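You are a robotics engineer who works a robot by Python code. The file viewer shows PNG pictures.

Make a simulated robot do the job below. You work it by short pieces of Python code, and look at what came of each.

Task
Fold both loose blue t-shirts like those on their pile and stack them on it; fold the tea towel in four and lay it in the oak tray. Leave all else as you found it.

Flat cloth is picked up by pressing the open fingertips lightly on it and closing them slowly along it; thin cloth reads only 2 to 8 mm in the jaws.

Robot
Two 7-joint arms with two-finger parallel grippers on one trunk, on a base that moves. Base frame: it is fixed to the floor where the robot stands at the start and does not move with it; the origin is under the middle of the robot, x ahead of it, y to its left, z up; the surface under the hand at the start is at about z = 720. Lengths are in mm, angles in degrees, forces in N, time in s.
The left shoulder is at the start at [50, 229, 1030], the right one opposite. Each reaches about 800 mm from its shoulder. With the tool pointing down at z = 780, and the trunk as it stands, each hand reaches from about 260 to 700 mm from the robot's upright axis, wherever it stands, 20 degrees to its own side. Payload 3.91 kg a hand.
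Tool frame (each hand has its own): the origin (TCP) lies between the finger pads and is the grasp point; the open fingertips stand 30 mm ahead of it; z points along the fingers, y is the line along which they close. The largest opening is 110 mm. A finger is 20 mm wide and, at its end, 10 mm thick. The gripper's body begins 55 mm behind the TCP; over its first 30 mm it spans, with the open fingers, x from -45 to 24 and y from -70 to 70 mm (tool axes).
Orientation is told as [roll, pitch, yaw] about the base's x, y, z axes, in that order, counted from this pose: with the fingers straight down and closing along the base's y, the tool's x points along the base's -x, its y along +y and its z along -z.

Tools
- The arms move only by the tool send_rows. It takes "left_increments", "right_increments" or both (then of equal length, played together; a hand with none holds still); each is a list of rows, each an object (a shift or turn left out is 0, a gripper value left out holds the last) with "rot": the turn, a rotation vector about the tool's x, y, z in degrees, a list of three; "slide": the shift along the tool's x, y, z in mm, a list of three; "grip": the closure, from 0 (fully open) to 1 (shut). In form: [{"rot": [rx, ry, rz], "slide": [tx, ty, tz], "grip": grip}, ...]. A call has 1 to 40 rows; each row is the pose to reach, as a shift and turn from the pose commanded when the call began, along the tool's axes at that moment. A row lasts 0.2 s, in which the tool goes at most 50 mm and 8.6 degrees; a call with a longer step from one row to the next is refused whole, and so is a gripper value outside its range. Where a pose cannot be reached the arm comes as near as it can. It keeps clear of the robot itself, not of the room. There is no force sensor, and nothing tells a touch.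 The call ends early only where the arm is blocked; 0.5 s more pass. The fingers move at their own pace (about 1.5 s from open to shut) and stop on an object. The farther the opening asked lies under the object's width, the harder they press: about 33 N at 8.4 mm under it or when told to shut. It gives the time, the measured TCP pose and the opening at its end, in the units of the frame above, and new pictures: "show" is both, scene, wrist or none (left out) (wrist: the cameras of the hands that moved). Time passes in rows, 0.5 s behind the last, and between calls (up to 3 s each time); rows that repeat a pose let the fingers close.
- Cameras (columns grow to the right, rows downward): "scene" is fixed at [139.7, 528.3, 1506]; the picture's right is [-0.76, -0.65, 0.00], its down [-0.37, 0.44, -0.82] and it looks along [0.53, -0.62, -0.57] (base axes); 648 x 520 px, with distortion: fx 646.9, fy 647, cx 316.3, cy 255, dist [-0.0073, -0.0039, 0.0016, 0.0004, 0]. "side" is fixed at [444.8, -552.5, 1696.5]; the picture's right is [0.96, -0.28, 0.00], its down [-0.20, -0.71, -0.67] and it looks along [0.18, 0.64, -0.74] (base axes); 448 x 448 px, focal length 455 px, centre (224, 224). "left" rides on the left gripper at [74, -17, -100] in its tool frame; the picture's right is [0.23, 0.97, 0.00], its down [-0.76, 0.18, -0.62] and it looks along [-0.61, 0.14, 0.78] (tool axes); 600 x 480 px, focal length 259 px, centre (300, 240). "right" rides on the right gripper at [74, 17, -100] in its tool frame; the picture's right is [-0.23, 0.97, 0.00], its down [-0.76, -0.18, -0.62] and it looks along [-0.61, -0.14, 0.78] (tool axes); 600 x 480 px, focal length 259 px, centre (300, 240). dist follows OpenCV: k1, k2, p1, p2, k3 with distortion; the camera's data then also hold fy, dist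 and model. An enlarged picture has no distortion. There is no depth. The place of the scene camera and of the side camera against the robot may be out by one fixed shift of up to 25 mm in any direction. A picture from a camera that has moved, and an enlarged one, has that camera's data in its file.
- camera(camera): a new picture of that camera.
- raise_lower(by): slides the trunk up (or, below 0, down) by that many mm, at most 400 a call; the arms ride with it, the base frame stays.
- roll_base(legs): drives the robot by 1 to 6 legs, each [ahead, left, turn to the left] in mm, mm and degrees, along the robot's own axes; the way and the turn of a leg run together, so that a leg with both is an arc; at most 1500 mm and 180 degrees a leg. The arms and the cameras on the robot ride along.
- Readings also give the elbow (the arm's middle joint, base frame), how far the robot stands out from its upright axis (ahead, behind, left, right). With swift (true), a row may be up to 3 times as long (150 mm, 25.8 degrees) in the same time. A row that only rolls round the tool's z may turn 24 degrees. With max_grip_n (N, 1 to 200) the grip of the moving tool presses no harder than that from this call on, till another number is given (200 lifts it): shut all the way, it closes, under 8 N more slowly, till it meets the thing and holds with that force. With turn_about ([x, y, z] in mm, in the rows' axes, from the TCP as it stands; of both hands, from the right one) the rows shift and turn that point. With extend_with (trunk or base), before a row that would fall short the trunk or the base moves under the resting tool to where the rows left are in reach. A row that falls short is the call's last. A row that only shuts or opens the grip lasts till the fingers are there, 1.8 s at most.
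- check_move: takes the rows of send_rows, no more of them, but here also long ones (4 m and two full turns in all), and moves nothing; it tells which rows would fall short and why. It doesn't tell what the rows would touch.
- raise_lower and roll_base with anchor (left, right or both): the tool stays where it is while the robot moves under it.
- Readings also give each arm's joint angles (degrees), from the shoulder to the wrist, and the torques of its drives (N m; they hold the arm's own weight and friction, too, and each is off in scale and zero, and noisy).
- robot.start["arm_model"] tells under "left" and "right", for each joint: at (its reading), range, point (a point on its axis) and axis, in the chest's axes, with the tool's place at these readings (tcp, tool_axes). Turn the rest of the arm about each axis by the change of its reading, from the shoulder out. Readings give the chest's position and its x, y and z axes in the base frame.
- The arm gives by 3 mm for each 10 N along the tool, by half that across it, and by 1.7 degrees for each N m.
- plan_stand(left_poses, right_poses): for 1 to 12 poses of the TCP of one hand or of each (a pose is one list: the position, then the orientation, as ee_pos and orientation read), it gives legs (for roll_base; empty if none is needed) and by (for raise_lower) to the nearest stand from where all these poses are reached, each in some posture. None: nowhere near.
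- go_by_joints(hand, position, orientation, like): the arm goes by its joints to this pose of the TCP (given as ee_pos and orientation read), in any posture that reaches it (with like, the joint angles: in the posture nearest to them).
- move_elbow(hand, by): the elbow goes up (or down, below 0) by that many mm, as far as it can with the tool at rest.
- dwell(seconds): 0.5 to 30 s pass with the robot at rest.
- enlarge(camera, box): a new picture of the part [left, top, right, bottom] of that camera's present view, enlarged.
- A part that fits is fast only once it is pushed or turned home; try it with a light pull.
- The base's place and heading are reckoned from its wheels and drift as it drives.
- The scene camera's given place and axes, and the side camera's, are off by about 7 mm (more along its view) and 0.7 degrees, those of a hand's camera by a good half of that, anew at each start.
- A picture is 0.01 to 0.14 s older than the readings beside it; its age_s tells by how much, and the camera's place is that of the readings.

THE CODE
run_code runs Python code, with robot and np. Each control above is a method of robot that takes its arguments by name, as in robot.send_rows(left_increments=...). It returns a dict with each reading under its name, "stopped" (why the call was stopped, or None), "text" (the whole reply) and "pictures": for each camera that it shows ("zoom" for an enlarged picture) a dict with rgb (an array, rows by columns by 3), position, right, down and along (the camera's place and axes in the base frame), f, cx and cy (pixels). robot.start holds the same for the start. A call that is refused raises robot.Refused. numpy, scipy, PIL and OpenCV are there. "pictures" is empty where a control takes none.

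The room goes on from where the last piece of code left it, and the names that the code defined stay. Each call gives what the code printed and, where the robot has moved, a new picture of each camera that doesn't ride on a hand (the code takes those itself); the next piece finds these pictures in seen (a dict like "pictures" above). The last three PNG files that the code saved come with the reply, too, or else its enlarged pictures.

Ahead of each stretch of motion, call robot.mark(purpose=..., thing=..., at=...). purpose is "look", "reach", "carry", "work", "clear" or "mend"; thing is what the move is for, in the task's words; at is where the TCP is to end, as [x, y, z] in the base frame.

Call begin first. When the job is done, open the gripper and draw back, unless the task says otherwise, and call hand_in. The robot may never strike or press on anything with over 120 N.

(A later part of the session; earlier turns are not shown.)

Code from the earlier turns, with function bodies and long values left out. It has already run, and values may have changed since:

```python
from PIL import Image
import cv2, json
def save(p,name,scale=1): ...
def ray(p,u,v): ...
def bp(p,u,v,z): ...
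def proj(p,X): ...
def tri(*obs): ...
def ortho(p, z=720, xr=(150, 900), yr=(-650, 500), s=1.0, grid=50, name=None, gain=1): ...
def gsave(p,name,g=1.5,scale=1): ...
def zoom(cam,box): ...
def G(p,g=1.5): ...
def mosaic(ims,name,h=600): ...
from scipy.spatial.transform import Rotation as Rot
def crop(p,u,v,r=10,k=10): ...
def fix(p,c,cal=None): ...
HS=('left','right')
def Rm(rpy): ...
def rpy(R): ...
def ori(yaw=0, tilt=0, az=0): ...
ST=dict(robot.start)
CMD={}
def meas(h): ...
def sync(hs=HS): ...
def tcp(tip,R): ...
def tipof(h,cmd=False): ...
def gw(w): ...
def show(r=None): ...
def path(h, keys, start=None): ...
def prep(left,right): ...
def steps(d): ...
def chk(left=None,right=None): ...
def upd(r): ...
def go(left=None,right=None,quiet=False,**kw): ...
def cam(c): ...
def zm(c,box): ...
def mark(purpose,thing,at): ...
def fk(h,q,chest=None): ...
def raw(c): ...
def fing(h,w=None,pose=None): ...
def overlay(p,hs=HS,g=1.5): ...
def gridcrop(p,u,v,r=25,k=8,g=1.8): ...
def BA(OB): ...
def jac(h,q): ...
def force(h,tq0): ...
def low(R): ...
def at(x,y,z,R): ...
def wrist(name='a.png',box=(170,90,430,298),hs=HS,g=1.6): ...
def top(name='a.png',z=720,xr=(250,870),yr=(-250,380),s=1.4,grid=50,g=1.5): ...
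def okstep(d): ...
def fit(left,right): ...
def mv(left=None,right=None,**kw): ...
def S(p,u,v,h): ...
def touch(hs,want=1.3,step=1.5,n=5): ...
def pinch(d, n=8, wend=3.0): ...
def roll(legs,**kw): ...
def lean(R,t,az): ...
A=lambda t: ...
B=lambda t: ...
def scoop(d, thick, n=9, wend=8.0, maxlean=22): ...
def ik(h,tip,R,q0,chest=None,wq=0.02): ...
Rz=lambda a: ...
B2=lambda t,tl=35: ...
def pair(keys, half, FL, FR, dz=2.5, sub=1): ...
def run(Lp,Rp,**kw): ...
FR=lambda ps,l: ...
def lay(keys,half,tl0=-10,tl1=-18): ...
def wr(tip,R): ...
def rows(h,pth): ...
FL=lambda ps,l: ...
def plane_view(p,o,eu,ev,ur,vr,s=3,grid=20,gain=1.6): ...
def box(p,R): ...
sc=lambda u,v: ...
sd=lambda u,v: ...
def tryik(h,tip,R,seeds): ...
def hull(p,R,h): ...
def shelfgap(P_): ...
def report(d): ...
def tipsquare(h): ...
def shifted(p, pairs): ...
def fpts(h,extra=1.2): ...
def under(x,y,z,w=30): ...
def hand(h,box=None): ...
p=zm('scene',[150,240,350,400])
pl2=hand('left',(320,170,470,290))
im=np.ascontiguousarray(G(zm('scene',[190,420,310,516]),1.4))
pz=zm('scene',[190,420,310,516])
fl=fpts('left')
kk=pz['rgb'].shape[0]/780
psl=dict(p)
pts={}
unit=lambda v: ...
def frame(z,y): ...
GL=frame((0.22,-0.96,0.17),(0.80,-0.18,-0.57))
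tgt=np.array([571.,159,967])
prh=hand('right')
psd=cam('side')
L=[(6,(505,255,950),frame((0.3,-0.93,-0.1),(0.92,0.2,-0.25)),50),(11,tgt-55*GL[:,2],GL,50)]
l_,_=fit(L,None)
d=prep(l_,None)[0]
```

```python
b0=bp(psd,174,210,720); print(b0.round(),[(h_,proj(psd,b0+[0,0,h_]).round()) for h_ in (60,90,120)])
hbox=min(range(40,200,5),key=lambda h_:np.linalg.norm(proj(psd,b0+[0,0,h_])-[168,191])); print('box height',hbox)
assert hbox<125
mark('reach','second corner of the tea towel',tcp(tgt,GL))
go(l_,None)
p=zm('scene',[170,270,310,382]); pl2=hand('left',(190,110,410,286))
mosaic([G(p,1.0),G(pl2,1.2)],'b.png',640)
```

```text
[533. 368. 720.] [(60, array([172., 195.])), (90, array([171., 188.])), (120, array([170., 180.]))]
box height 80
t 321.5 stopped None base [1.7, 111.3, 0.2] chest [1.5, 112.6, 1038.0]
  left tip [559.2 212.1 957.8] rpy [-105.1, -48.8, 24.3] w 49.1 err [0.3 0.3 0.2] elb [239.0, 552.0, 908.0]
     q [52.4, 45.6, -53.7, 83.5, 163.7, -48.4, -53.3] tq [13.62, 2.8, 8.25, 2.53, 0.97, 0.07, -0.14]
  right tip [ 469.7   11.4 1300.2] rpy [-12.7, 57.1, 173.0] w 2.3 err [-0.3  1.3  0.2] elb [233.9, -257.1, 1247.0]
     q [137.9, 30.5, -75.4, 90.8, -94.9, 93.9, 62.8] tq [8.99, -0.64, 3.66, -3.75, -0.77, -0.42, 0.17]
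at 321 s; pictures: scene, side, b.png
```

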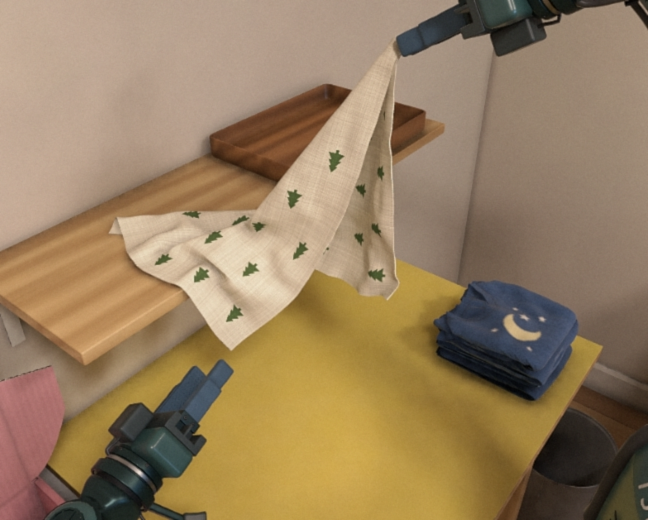

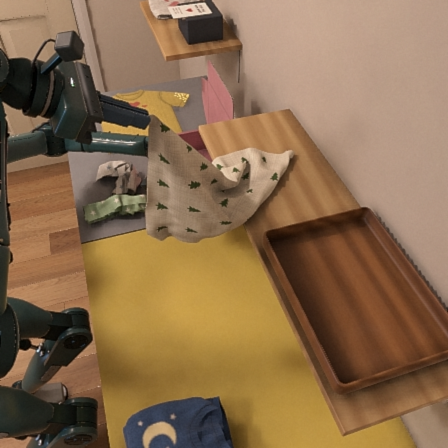

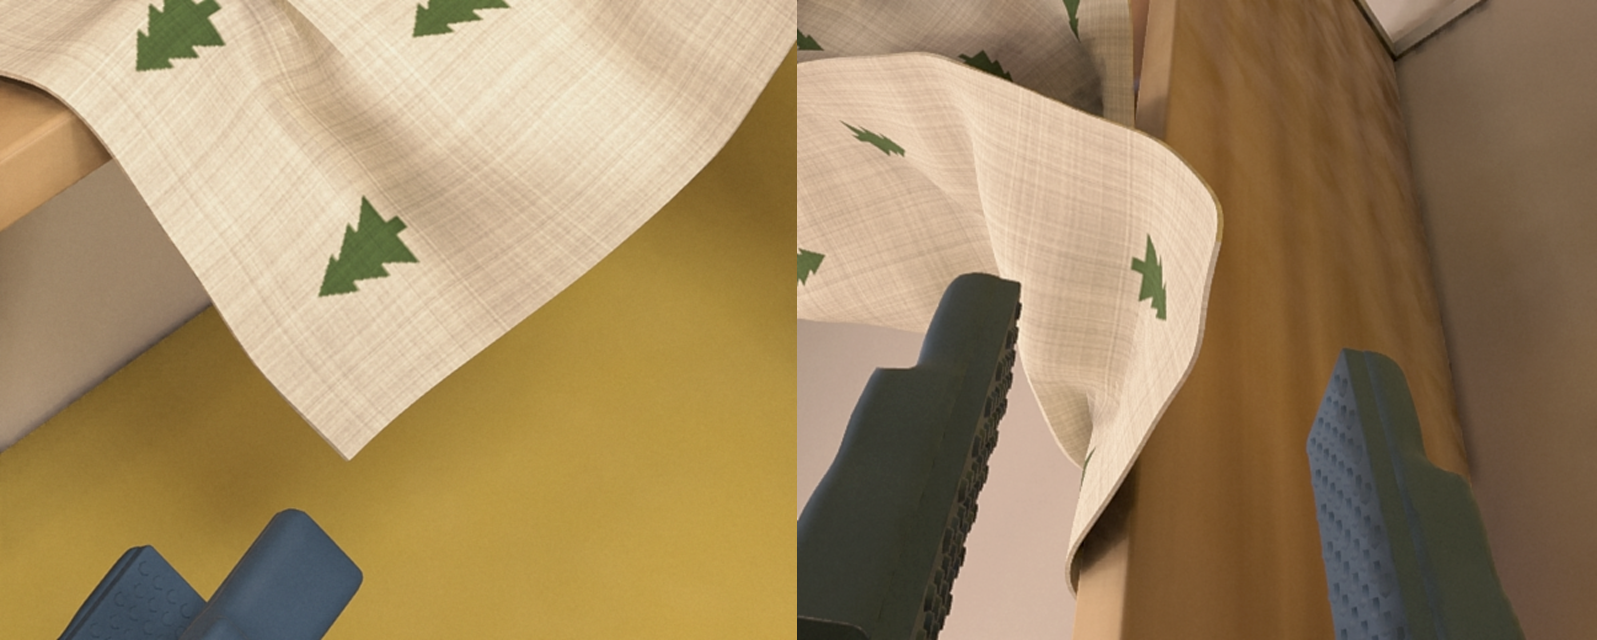

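```python
fl=fpts('left'); kk=p['rgb'].shape[0]/640
psl=shifted(p,[(fl[(1,-10)],(151*kk,546*kk))])
P0,R0=meas('left'); t0=tipof('left')
for nm,a,b in [('corner',(1220-797,243),(349,459)),('tree tip',(1165-797,319),(319,296)),('short bend',(1198-797,355),(262,375))]:
    X,e=tri(S(pl2,*a,640),S(psl,*b,640)); pts[nm]=X; print(nm,X,e,'tool',(R0.T@(X-t0)).round(1))
```

```text
shift [ 0.2  9.7 -5.6] [0. 0. 0.]
corner [567.3 177.9 956.1] [0.4, 0.4] tool [12.3 34.1 69.5]
tree tip [584.7 167.3 983.8] [0.4, 0.4] tool [-16.2  29.2  88.2]
short bend [583.9 184.4 974. ] [0.0, 0.0] tool [-12.9  35.9  69.9]
at 321 s; pictures: none, as the robot has not moved
```

```python
import types
used=set()
for n_,f_ in list(globals().items()):
    if isinstance(f_,types.FunctionType) and f_.__globals__ is globals():
        st=[f_.__code__]
        while st:
            c=st.pop(); used|={x for x in c.co_names if x in globals() and not callable(globals()[x]) and not isinstance(globals()[x],types.ModuleType)}; st+=[k for k in c.co_consts if isinstance(k,types.CodeType)]
print(sorted(used))
```

```text
['AM', 'CAL', 'CAMSH', 'CMD', 'FO', 'GL', 'GR', 'HS', 'R0', 'ST', 'ch', 'flat', 'pd', 'ps', 'r_', 'robot', 'x']
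at 321 s; pictures: none, as the robot has not moved
```

```python
R0=np.diag([-1.,1.,-1.])
for h in HS: print(h,(meas(h)[0]-CMD[h][0]).round(1),np.degrees(Rot.from_matrix(meas(h)[1].T@CMD[h][1]).magnitude()).round(1))
Ql=meas('left')[1]; tl_=tipof('left')
for nm in('corner','tree tip','short bend'): print(nm,(Ql.T@(pts[nm]-tl_)).round(1))
```

```text
left [0.3 0.3 0.2] 0.2
right [-0.3  1.3  0.2] 0.1
corner [ 5.7  5.3 34.3]
tree tip [-22.7   0.4  53.1]
short bend [-19.5   7.1  34.8]
at 321 s; pictures: none, as the robot has not moved
```

```python
t1=tl_+Ql@np.array([-3,4,59.5])
mv([(3,t1-18*GL[:,2],GL,50),(5,t1,None,40),(9,None,None,0),(11,None,None,0)])
p=zm('scene',[170,270,310,382]); pl2=hand('left',(190,110,410,286))
mosaic([G(p,1.0),G(pl2,1.2)],'b.png',640)
```

```text
left rows 11 max step 17.7 max turn 0.0
every row is in reach
t 324.8 stopped None base [1.7, 111.3, 0.2] chest [1.5, 112.6, 1037.7]
  left tip [577.6 156.6 967.1] rpy [-105.1, -48.9, 24.4] w 1.8 err [ 0.6  0.6 -0.7] elb [266.0, 504.0, 883.2]
     q [51.2, 34.3, -46.5, 80.7, 148.5, -45.8, -44.0] tq [15.16, 1.84, 7.46, 3.68, 0.84, 0.14, -0.09]
  right tip [ 469.8   11.3 1300. ] rpy [-12.7, 57.0, 173.0] w 2.3 err [-0.2  1.2  0. ] elb [234.0, -257.2, 1245.8]
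     q [137.9, 30.5, -75.4, 90.8, -94.9, 93.9, 62.8] tq [9.36, -0.88, 3.64, -4.01, -0.73, -0.4, 0.12]
at 325 s; pictures: scene, side, b.png
```

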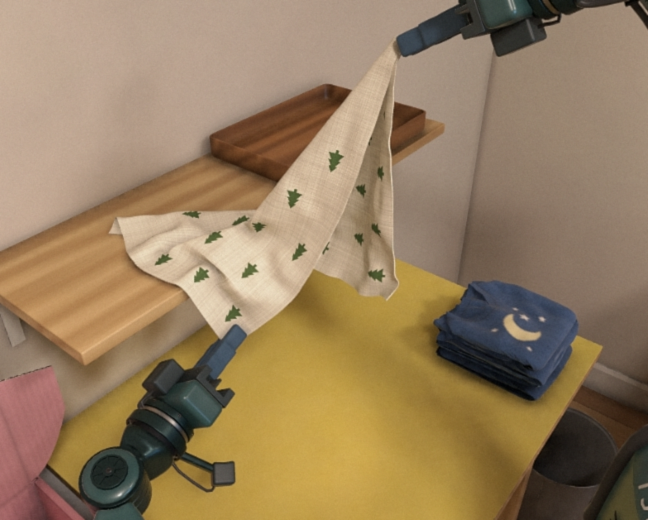

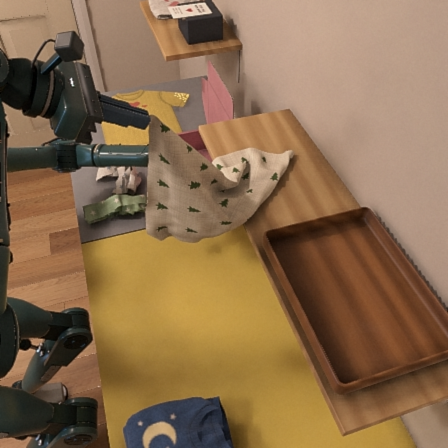

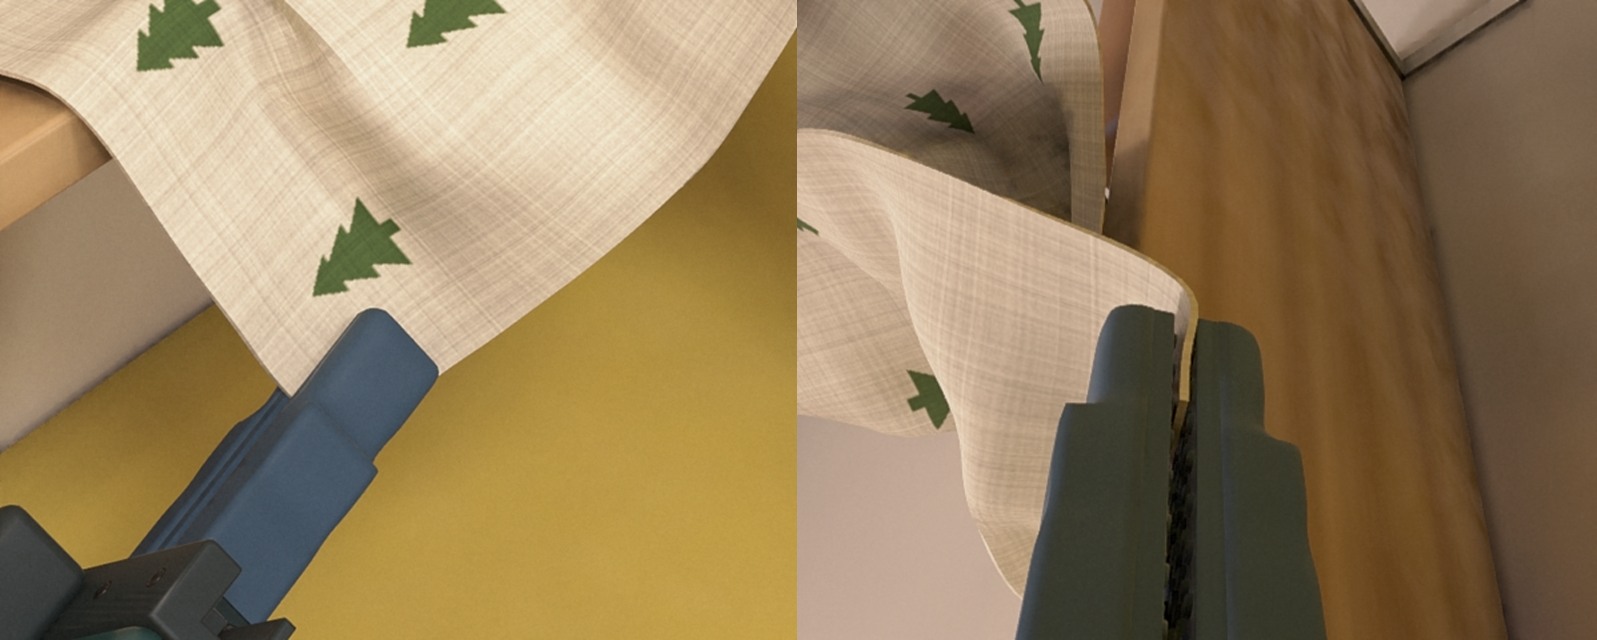

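```python
HL=lambda l=0,t=40:lean(lean(ori(90),t,-90),l,0)
HR=lambda l=0,t=35:lean(lean(ori(90),t,90),l,0)
mark('carry','tea towel, spread by two corners',(420,275,1130))
midL=frame((0.05,-0.95,-0.28),(0,0.28,-0.95))
L=[(5,(535,185,985),frame((0.18,-0.98,0),(0.55,0.1,-0.83)),None),(11,(475,222,1030),midL,None),(24,(420,255,1110),HL(),None)]
Rr=[(5,(465,-5,1280),lean(ori(-188),54,14),None),(11,(448,-50,1220),lean(ori(-212),45,40),None),(24,(420,-115,1113),HR(),None)]
l_,r_=fit(L,Rr); r=chk(l_,r_); d=prep(l_,r_)[0]; report(d)
print([int(np.linalg.norm((a[0]+30*a[1][:,2])-(b[0]+30*b[1][:,2]))) for a,b in zip(d['left'],d['right'])])
```

```text
left rows 24 max step 15.9 max turn 8.4
right rows 24 max step 15.0 max turn 7.0
every row is in reach
left shelf gap [39, 41, 45, 51, 57, 62, 67, 74, 82, 90, 97, 108, 119, 131, 142, 147, 150, 153, 156, 159, 161, 163, 164, 164]
right shelf gap [297, 294, 291, 287, 283, 278, 272, 266, 258, 251, 246, 243, 240, 235, 227, 220, 213, 208, 203, 200, 198, 197, 196, 193]
hands gap [340, 336, 331, 326, 322, 317, 312, 308, 305, 303, 302, 300, 299, 299, 302, 306, 311, 318, 326, 333, 340, 347, 351, 354]
[376, 372, 367, 362, 357, 352, 346, 341, 337, 334, 332, 331, 331, 332, 334, 337, 342, 347, 352, 357, 362, 366, 369, 370]
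at 325 s; pictures: scene, side
```

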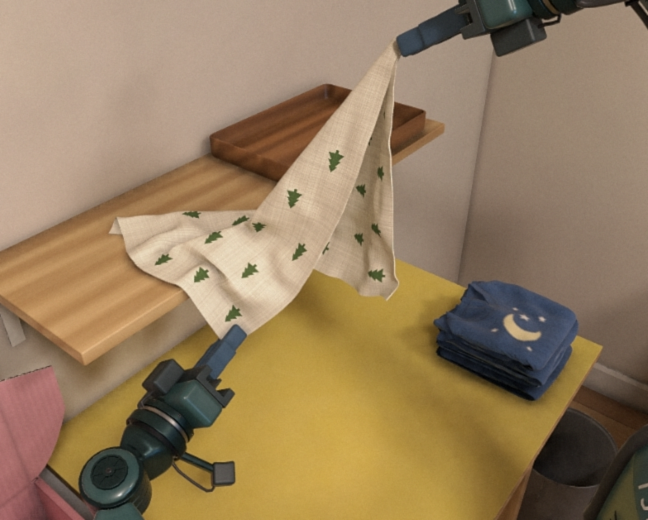

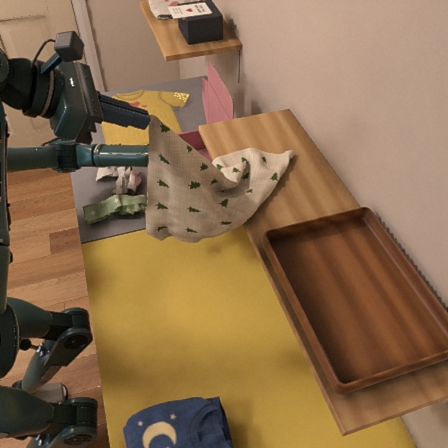

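```python
go(l_,r_)
mosaic([G(hand('left'),1.2),G(hand('right'),1.2)],'c.png',600)
mosaic([G(zm('scene',[150,120,560,520]),1.1),G(zm('side',[40,100,300,400]),1.1)],'b.png',800)
```

```text
t 330.1 stopped None base [1.7, 111.3, 0.2] chest [1.4, 112.7, 1038.8]
  left tip [ 419.5  255.6 1109.1] rpy [0.1, 40.1, 90.2] w 1.8 err [-0.5  0.6 -1. ] elb [235.0, 577.0, 1122.9]
     q [113.2, 52.9, -76.6, 94.8, 134.0, -87.8, 145.1] tq [11.95, -2.27, 7.0, -2.41, 0.49, 0.7, -0.04]
  right tip [ 419.6 -114.  1113. ] rpy [-0.1, -35.0, 90.0] w 2.3 err [-0.5  1.   0. ] elb [211.0, -369.9, 1120.0]
     q [115.5, 58.5, -77.2, 88.7, -47.1, 100.3, 137.5] tq [10.36, -3.38, 5.2, -2.03, 0.29, -0.29, 0.08]
at 331 s; pictures: scene, side, c.png, b.png
```

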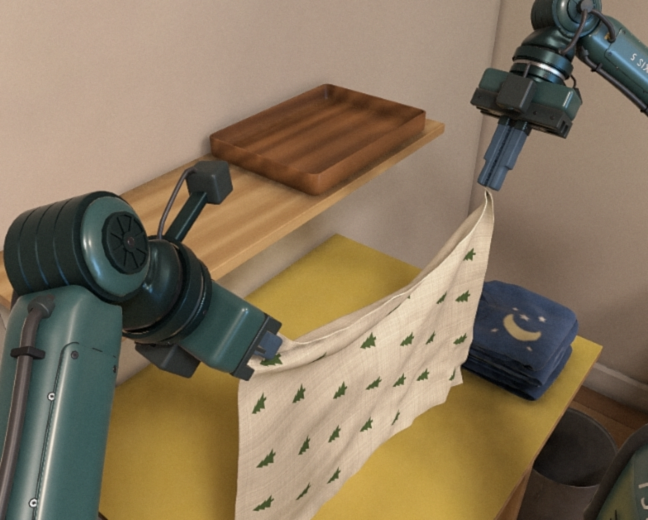

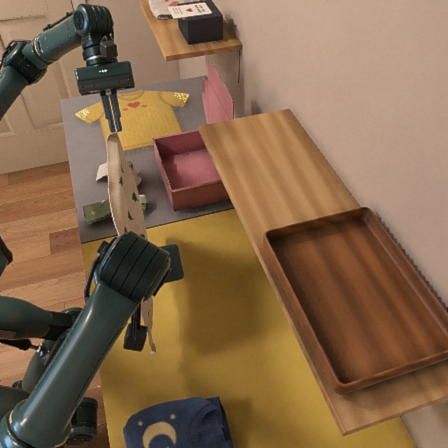

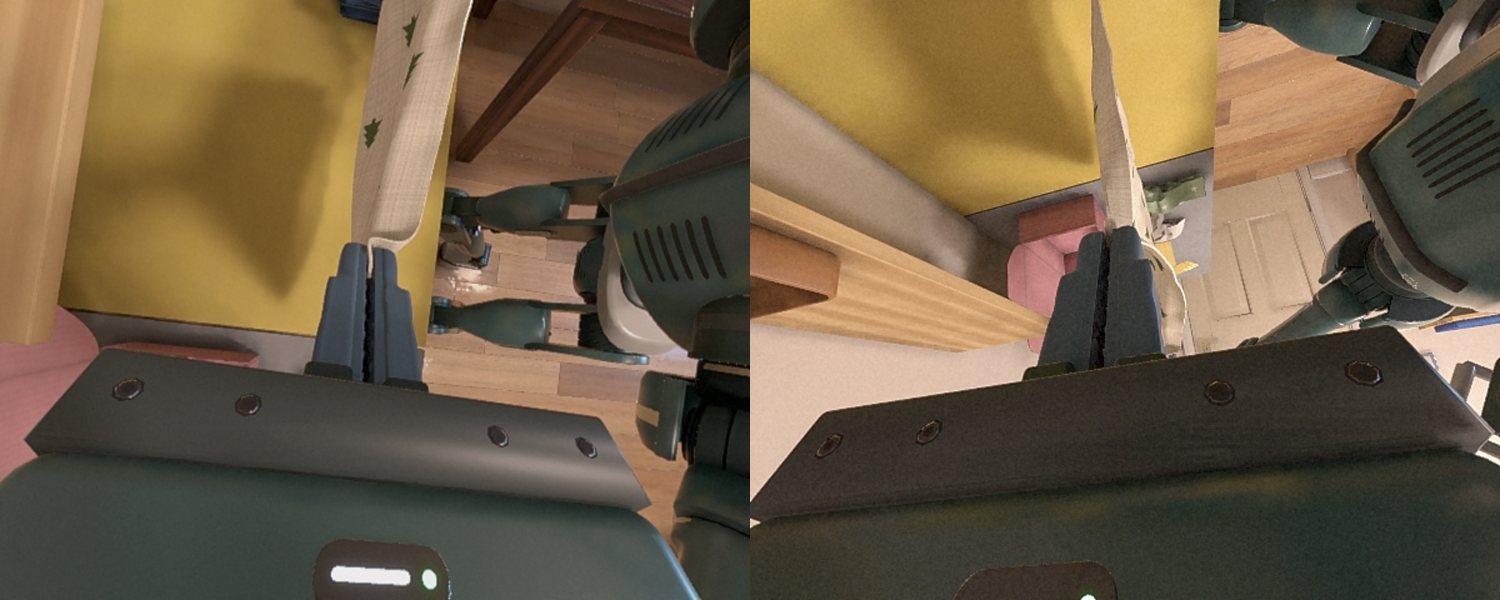

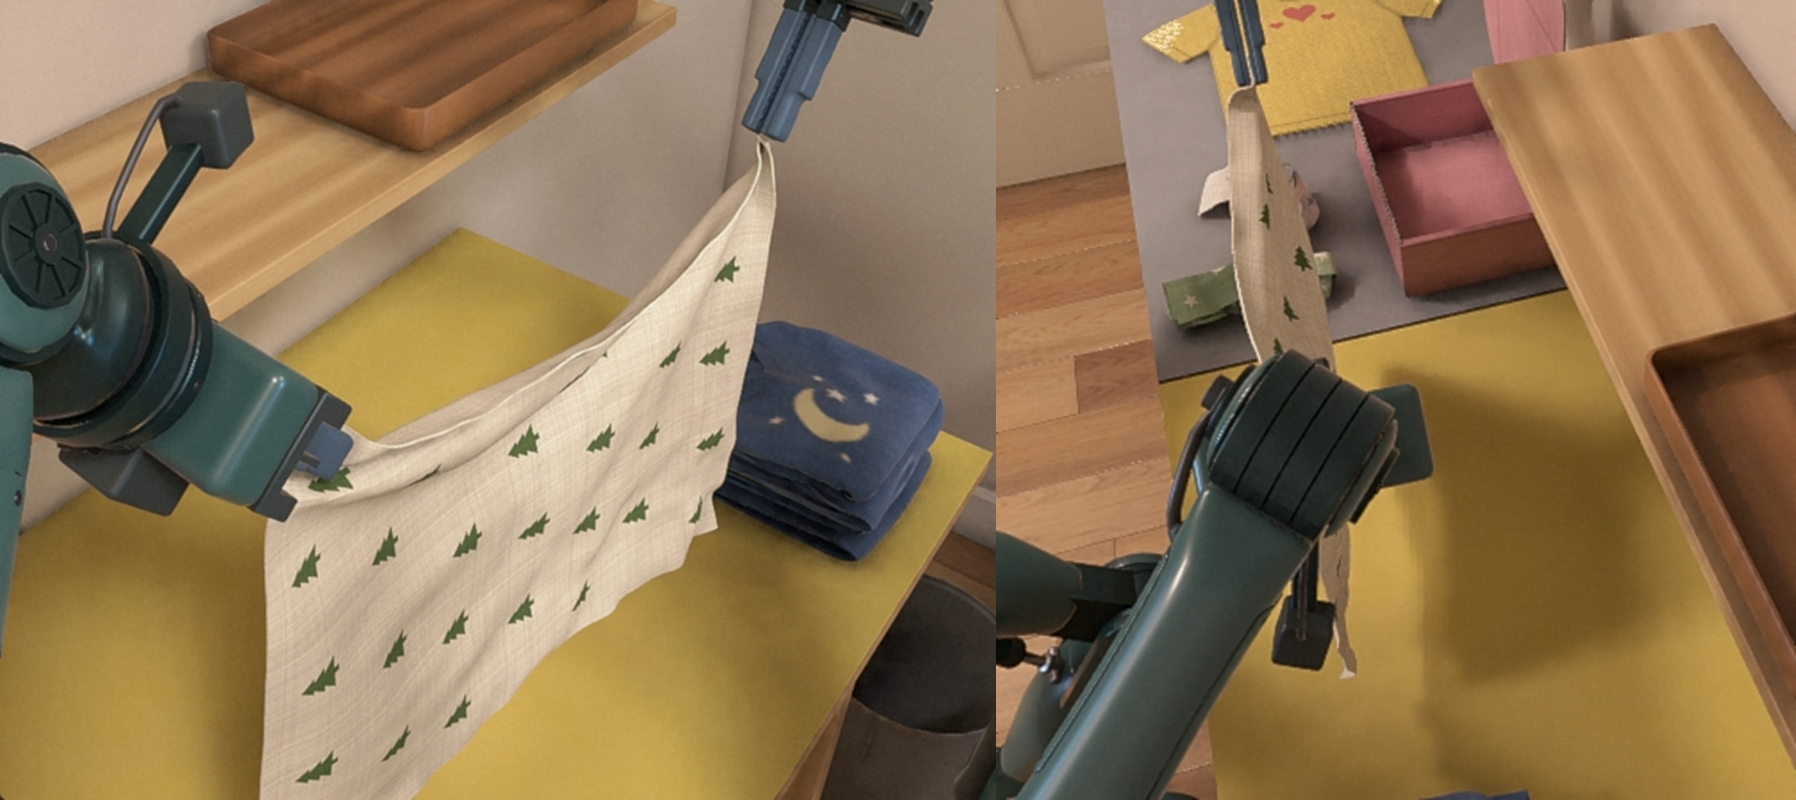

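```python
SH=np.array([0,11.,-6.])
def scn(box=None):
    p=dict(zm('scene',box) if box is not None else cam('scene')); p['position']=np.array(p['position'])+SH; return p
a=plane_view(scn([200,160,520,520]),(420,0,0),(0,-1,0),(0,0,1),(-320,180),(740,1160),s=2.2,grid=20,gain=1.0)
Image.fromarray(a).save('a.png')
mosaic([G(zm('scene',[465,165,515,225]),1.1),G(hand('right',(230,140,350,236)),1.6)],'b.png',700)
```

```text
at 332 s; pictures: a.png, b.png
```

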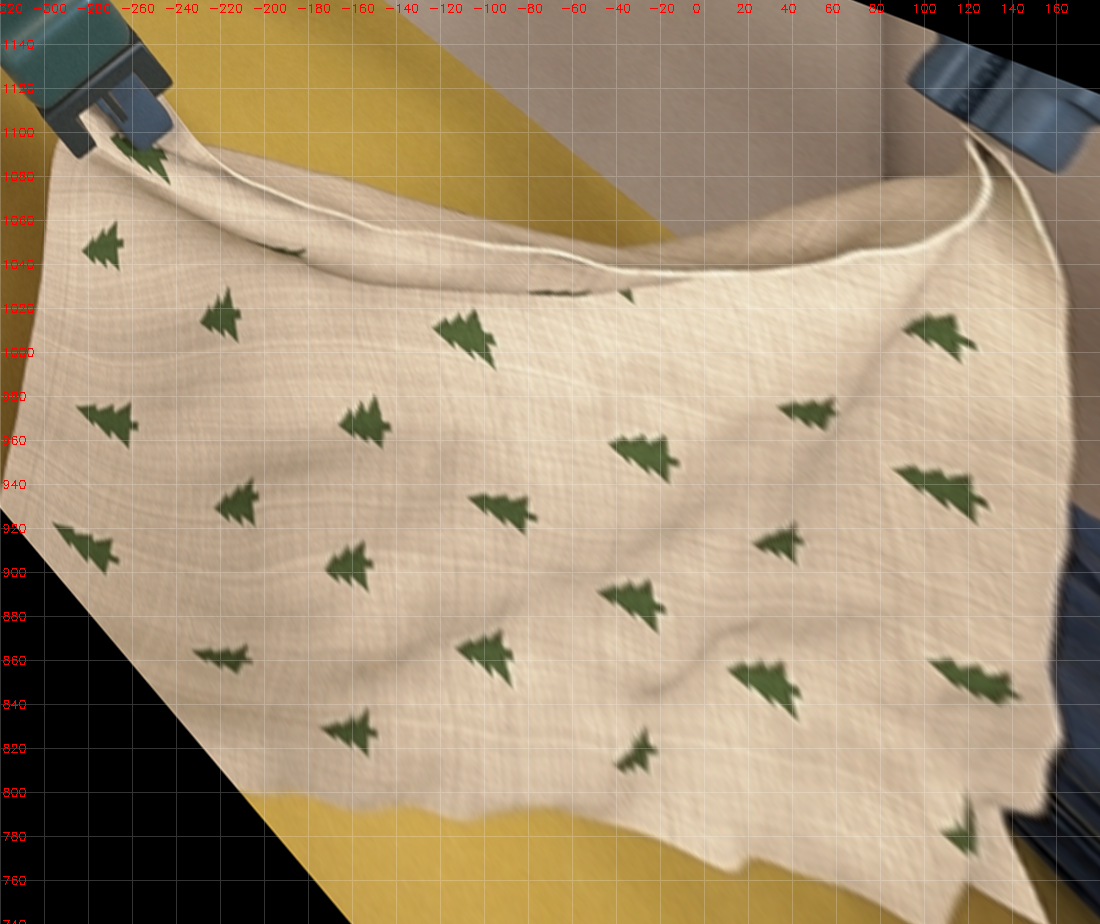

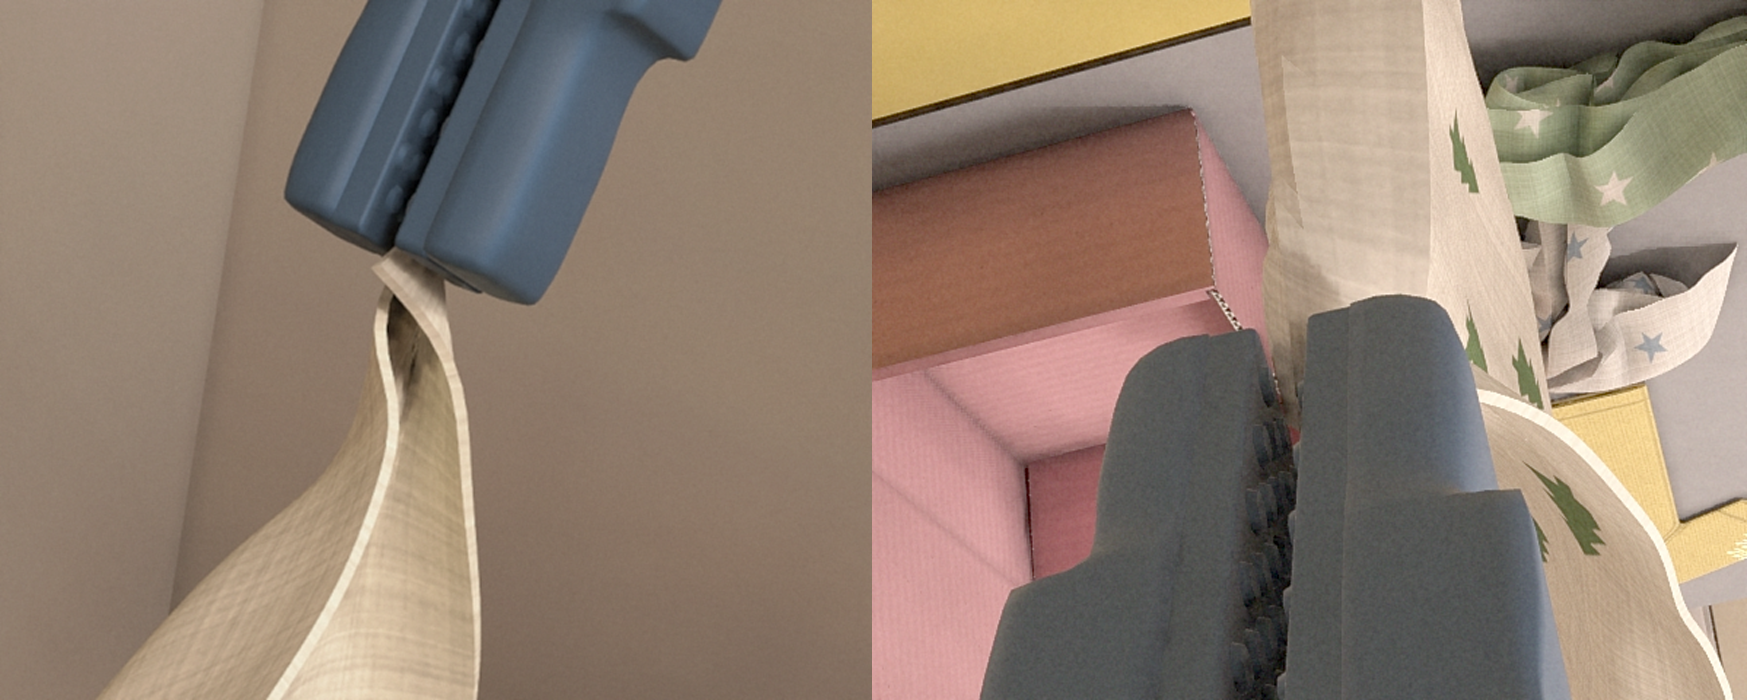

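```python
mark('work','tea towel: lay on the table and fold in half',(530,272,880))
mv([(9,(340,270,1046),HL(0,40),None)],[(9,(340,-131,1050),HR(0,25),None)])
a=plane_view(scn([250,200,600,520]),(340,0,0),(0,-1,0),(0,0,1),(-320,200),(680,1100),s=2.2,grid=20,gain=1.0)
Image.fromarray(a).save('a.png')
mosaic([G(hand('left'),1.2),G(hand('right'),1.2)],'c.png',600)
```

```text
left rows 9 max step 17.2 max turn 0.0
right rows 9 max step 16.8 max turn 1.4
every row is in reach
t 334.5 stopped None base [1.7, 111.3, 0.2] chest [1.4, 112.6, 1038.3]
  left tip [ 339.8  269.4 1045.4] rpy [-0.1, 40.4, 90.1] w 1.8 err [-0.3 -0.5 -0.8] elb [169.1, 625.1, 1085.9]
     q [110.0, 69.4, -77.1, 119.0, 135.0, -79.3, 147.9] tq [8.08, -1.02, 6.67, -3.31, -0.02, -0.06, -0.13]
  right tip [ 339.5 -128.6 1049.9] rpy [-0.1, -25.4, 89.9] w 2.3 err [-0.6  2.2 -0.2] elb [153.8, -403.9, 1095.0]
     q [117.4, 71.5, -79.6, 112.6, -48.9, 99.1, 144.1] tq [7.06, -2.83, 4.43, -3.21, -0.21, 0.37, 0.07]
at 335 s; pictures: scene, side, a.png, c.png
```

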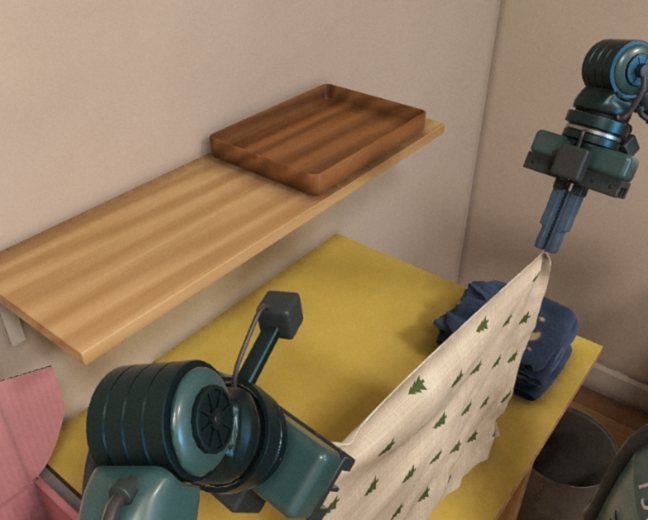

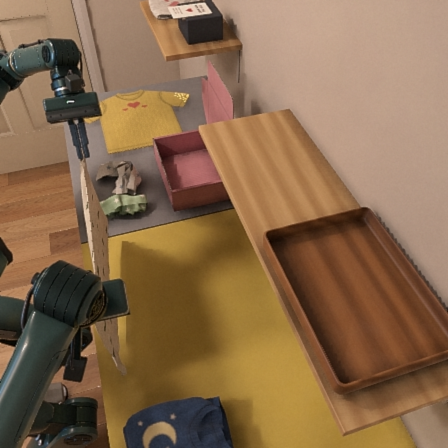

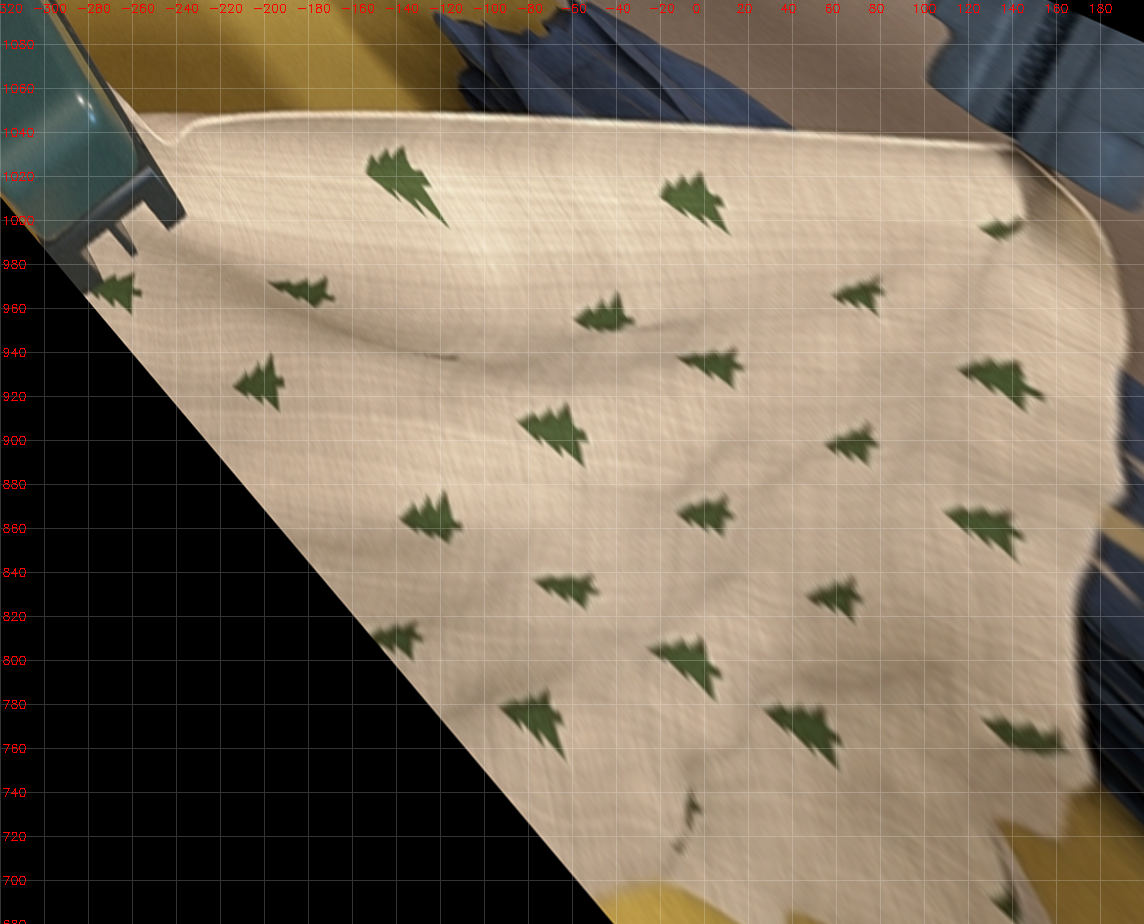

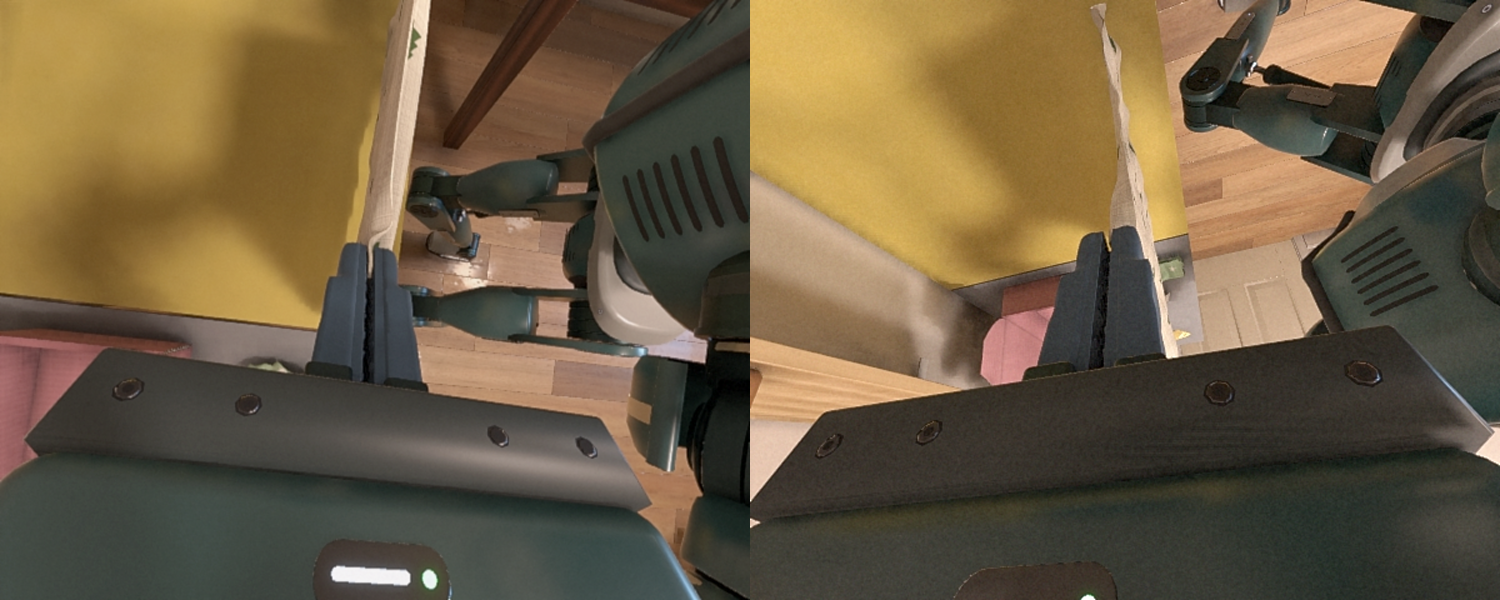

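```python
K=[(3,358,1024),(7,418,975),(11,480,915),(15,533,862)]
L=[(n,(x,268.5,z),HL(0,40-10*n/15),None) for n,x,z in K]
Rr=[(n,(x+7*n/15,-127,z+4),HR(0,25-15*n/15),None) for n,x,z in K]
l_,r_=fit(L,Rr); report(prep(l_,r_)[0])
mv(L,Rr)
top('a.png',z=720,xr=(280,620),yr=(-220,340),s=1.6)
mosaic([G(hand('left'),1.2),G(hand('right'),1.2)],'c.png',600)
```

```text
left shelf gap [202, 194, 184, 172, 156, 139, 122, 106, 90, 76, 62, 46, 36, 36, 30]
right shelf gap [230, 221, 209, 195, 177, 157, 139, 122, 103, 87, 71, 55, 37, 30, 31]
hands gap [382, 379, 378, 378, 378, 377, 375, 372, 369, 365, 362, 359, 355, 352, 349]
left rows 15 max step 24.4 max turn 0.8
right rows 15 max step 24.9 max turn 1.2
every row is in reach
t 339.1 stopped None base [1.7, 111.3, 0.2] chest [1.3, 112.3, 1038.0]
  left tip [532.8 268.5 860.7] rpy [0.1, 30.3, 90.1] w 1.8 err [-0.2  0.1 -1.4] elb [283.9, 547.9, 1042.9]
     q [91.2, 45.2, -89.5, 83.1, 115.3, -73.4, 124.6] tq [15.18, 1.56, 7.98, -0.76, -0.14, 0.09, -0.06]
  right tip [ 539.3 -125.1  865.9] rpy [0.0, -10.4, 90.1] w 2.1 err [-0.7  1.7 -0.1] elb [283.0, -320.8, 1069.0]
     q [98.2, 44.9, -94.7, 80.2, -76.0, 86.1, 125.0] tq [14.47, 0.68, 5.45, -1.6, -0.48, 0.25, 0.16]
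at 339 s; pictures: scene, side, a.png, c.png
```

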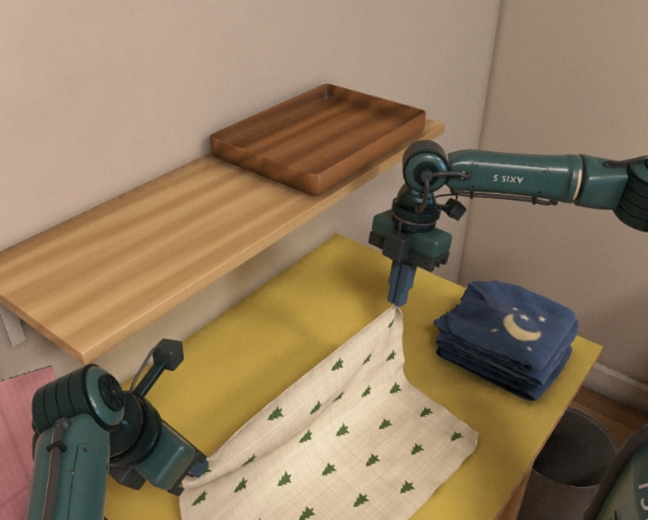

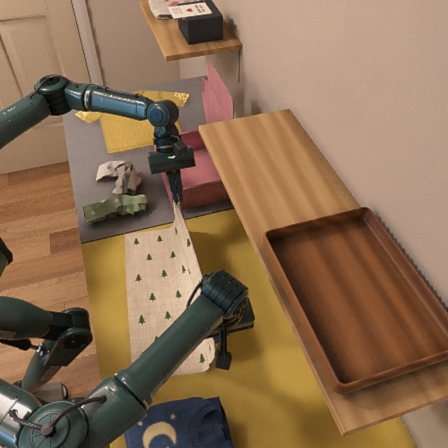

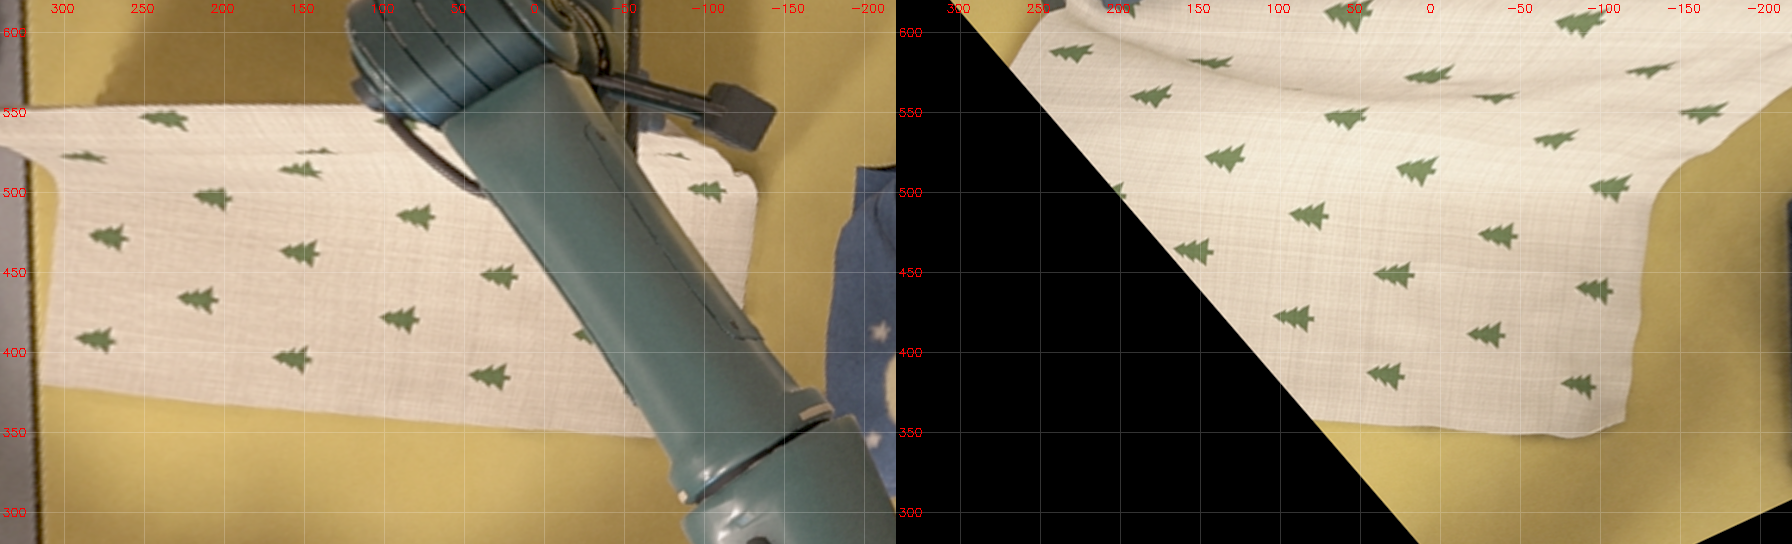

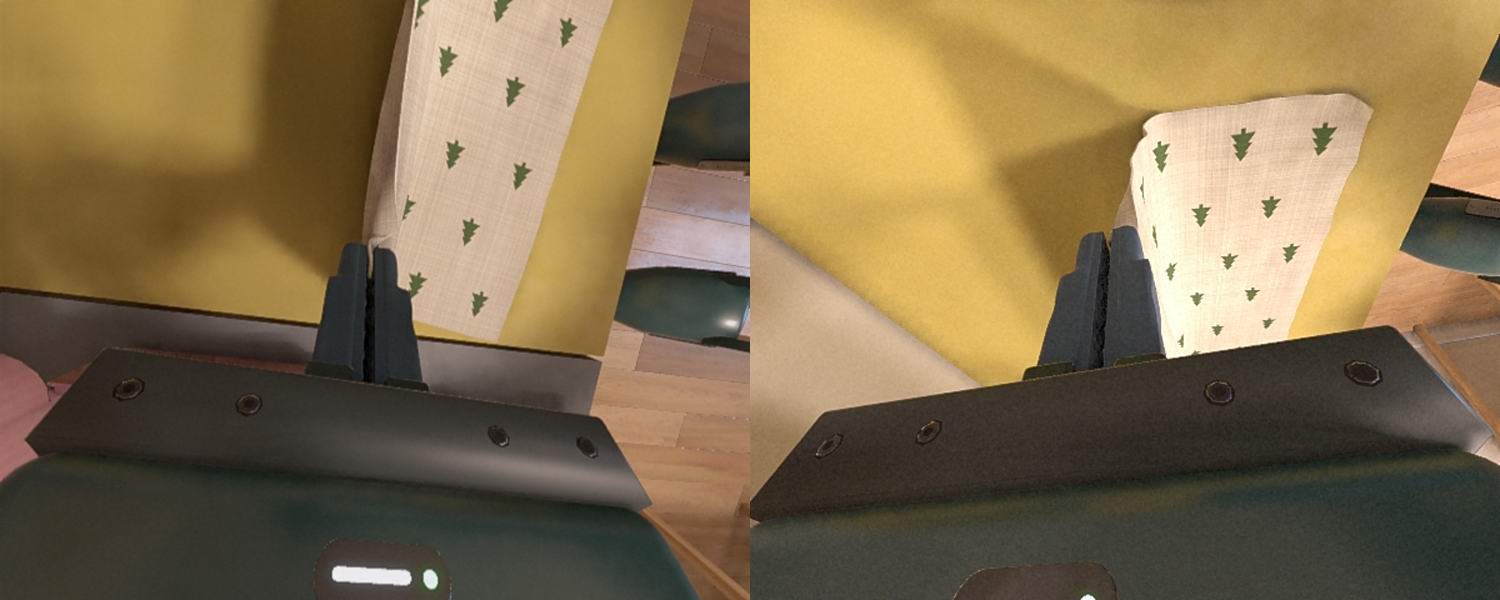

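```python
plh=hand('left',(280,100,500,276)); prh=hand('right',(290,40,510,216))
a=ortho(plh,z=716,xr=(320,540),yr=(180,360),s=3.4,grid=20,gain=1.0)
b=ortho(prh,z=721,xr=(320,540),yr=(-160,20),s=3.4,grid=20,gain=1.0)
Image.fromarray(np.hstack([a,b])).save('a.png')
mosaic([G(zm('scene',[430,400,500,470]),1.0),G(zm('scene',[365,285,425,345]),1.0),G(zm('side',[150,185,200,240]),1.0)],'b.png',520)
```

```text
at 339 s; pictures: a.png, b.png
```

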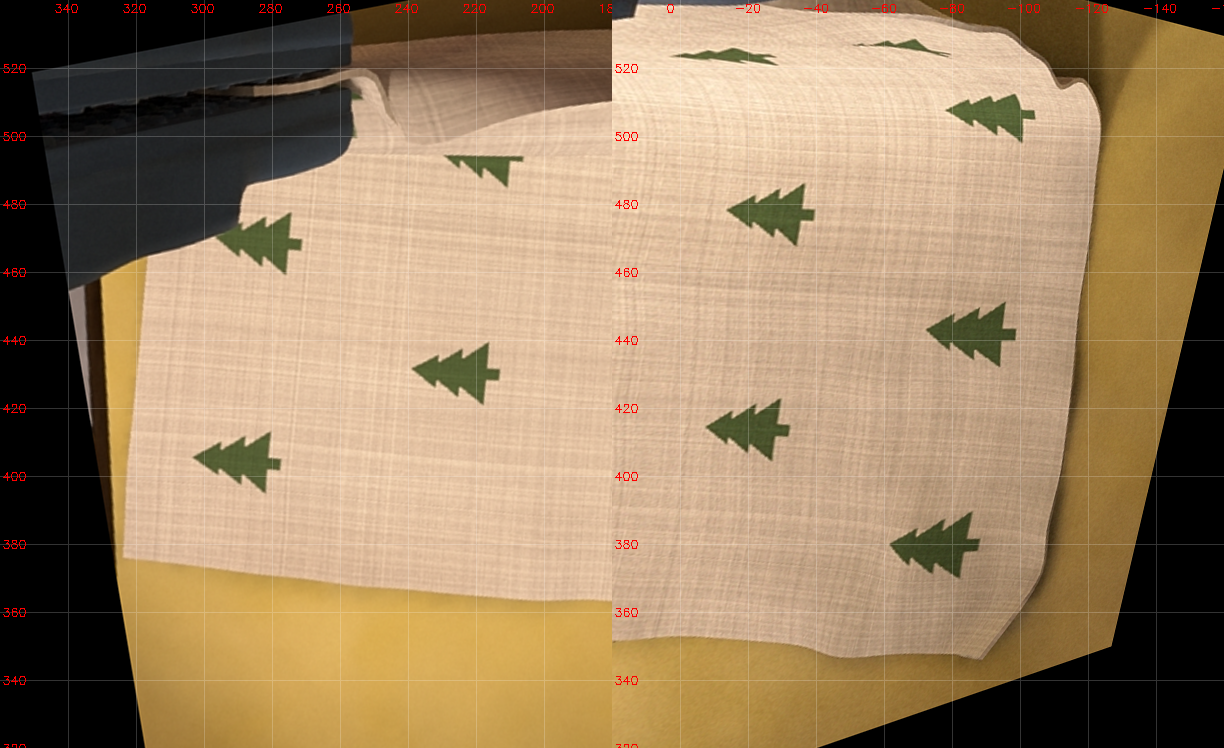

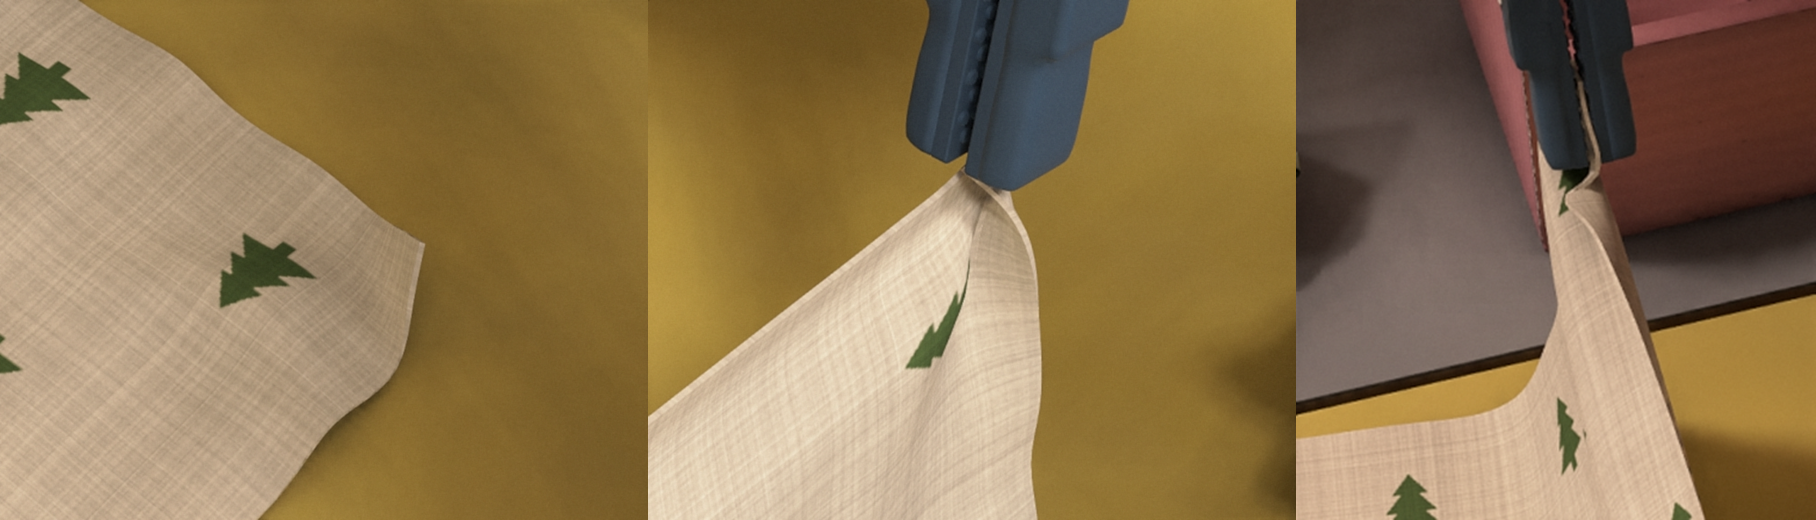

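```python
L=[(3,(512,280,848),HL(3,30),None),(6,(462,288,822),HL(8,29),None),(9,(416,293,780),HL(12,28),None),(12,(391,295,748),HL(15,27),None),(14,(383,296,734),HL(16,27),None)]
Rr=[(3,(500,-114,860),HR(3,10),None),(6,(435,-106,841),HR(8,9),None),(9,(382,-101,797),HR(12,8),None),(12,(357,-99,758),HR(15,8),None),(14,(349,-98,738),HR(16,8),None)]
l_,r_=fit(L,Rr); d=prep(l_,r_)[0]
print([int(np.linalg.norm((a[0]+30*a[1][:,2])-(b[0]+30*b[1][:,2]))) for a,b in zip(d['left'],d['right'])])
print('right cam end',(d['right'][-1][0]+d['right'][-1][1]@[74,17,-100]).round(),'left low',hull(*d['left'][-1][:2],'left')[:24].min(0).round())
mv(L,Rr)
top('a.png',z=722,xr=(280,620),yr=(-220,360),s=1.55)
mosaic([G(hand('left'),1.2),G(hand('right'),1.2)],'c.png',600)
```

```text
[395, 394, 394, 394, 395, 395, 395, 395, 395, 395, 395, 395, 395, 395]
right cam end [ 300. -189.  847.] left low [270. 313. 768.]
left rows 14 max step 22.7 max turn 1.8
right rows 14 max step 25.4 max turn 1.8
every row is in reach
t 342.5 stopped None base [1.7, 111.3, 0.2] chest [1.4, 112.6, 1035.0]
  left tip [382.4 294.7 733.4] rpy [-17.7, 26.1, 82.1] w 1.8 err [-0.5 -1.2 -0.6] elb [162.9, 630.2, 1010.0]
     q [79.8, 71.9, -103.4, 127.8, 75.3, -42.9, 143.5] tq [8.35, 2.77, 6.71, 0.68, -0.32, -0.03, -0.2]
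  right tip [348.7 -96.1 738.2] rpy [-15.9, -7.8, 92.3] w 2.1 err [-0.2  1.9  0.2] elb [180.9, -398.0, 1019.8]
     q [86.0, 68.7, -107.5, 138.5, -120.6, 65.0, 165.2] tq [7.14, 0.72, 3.96, 0.17, -0.27, 0.49, 0.11]
at 343 s; pictures: scene, side, a.png, c.png
```

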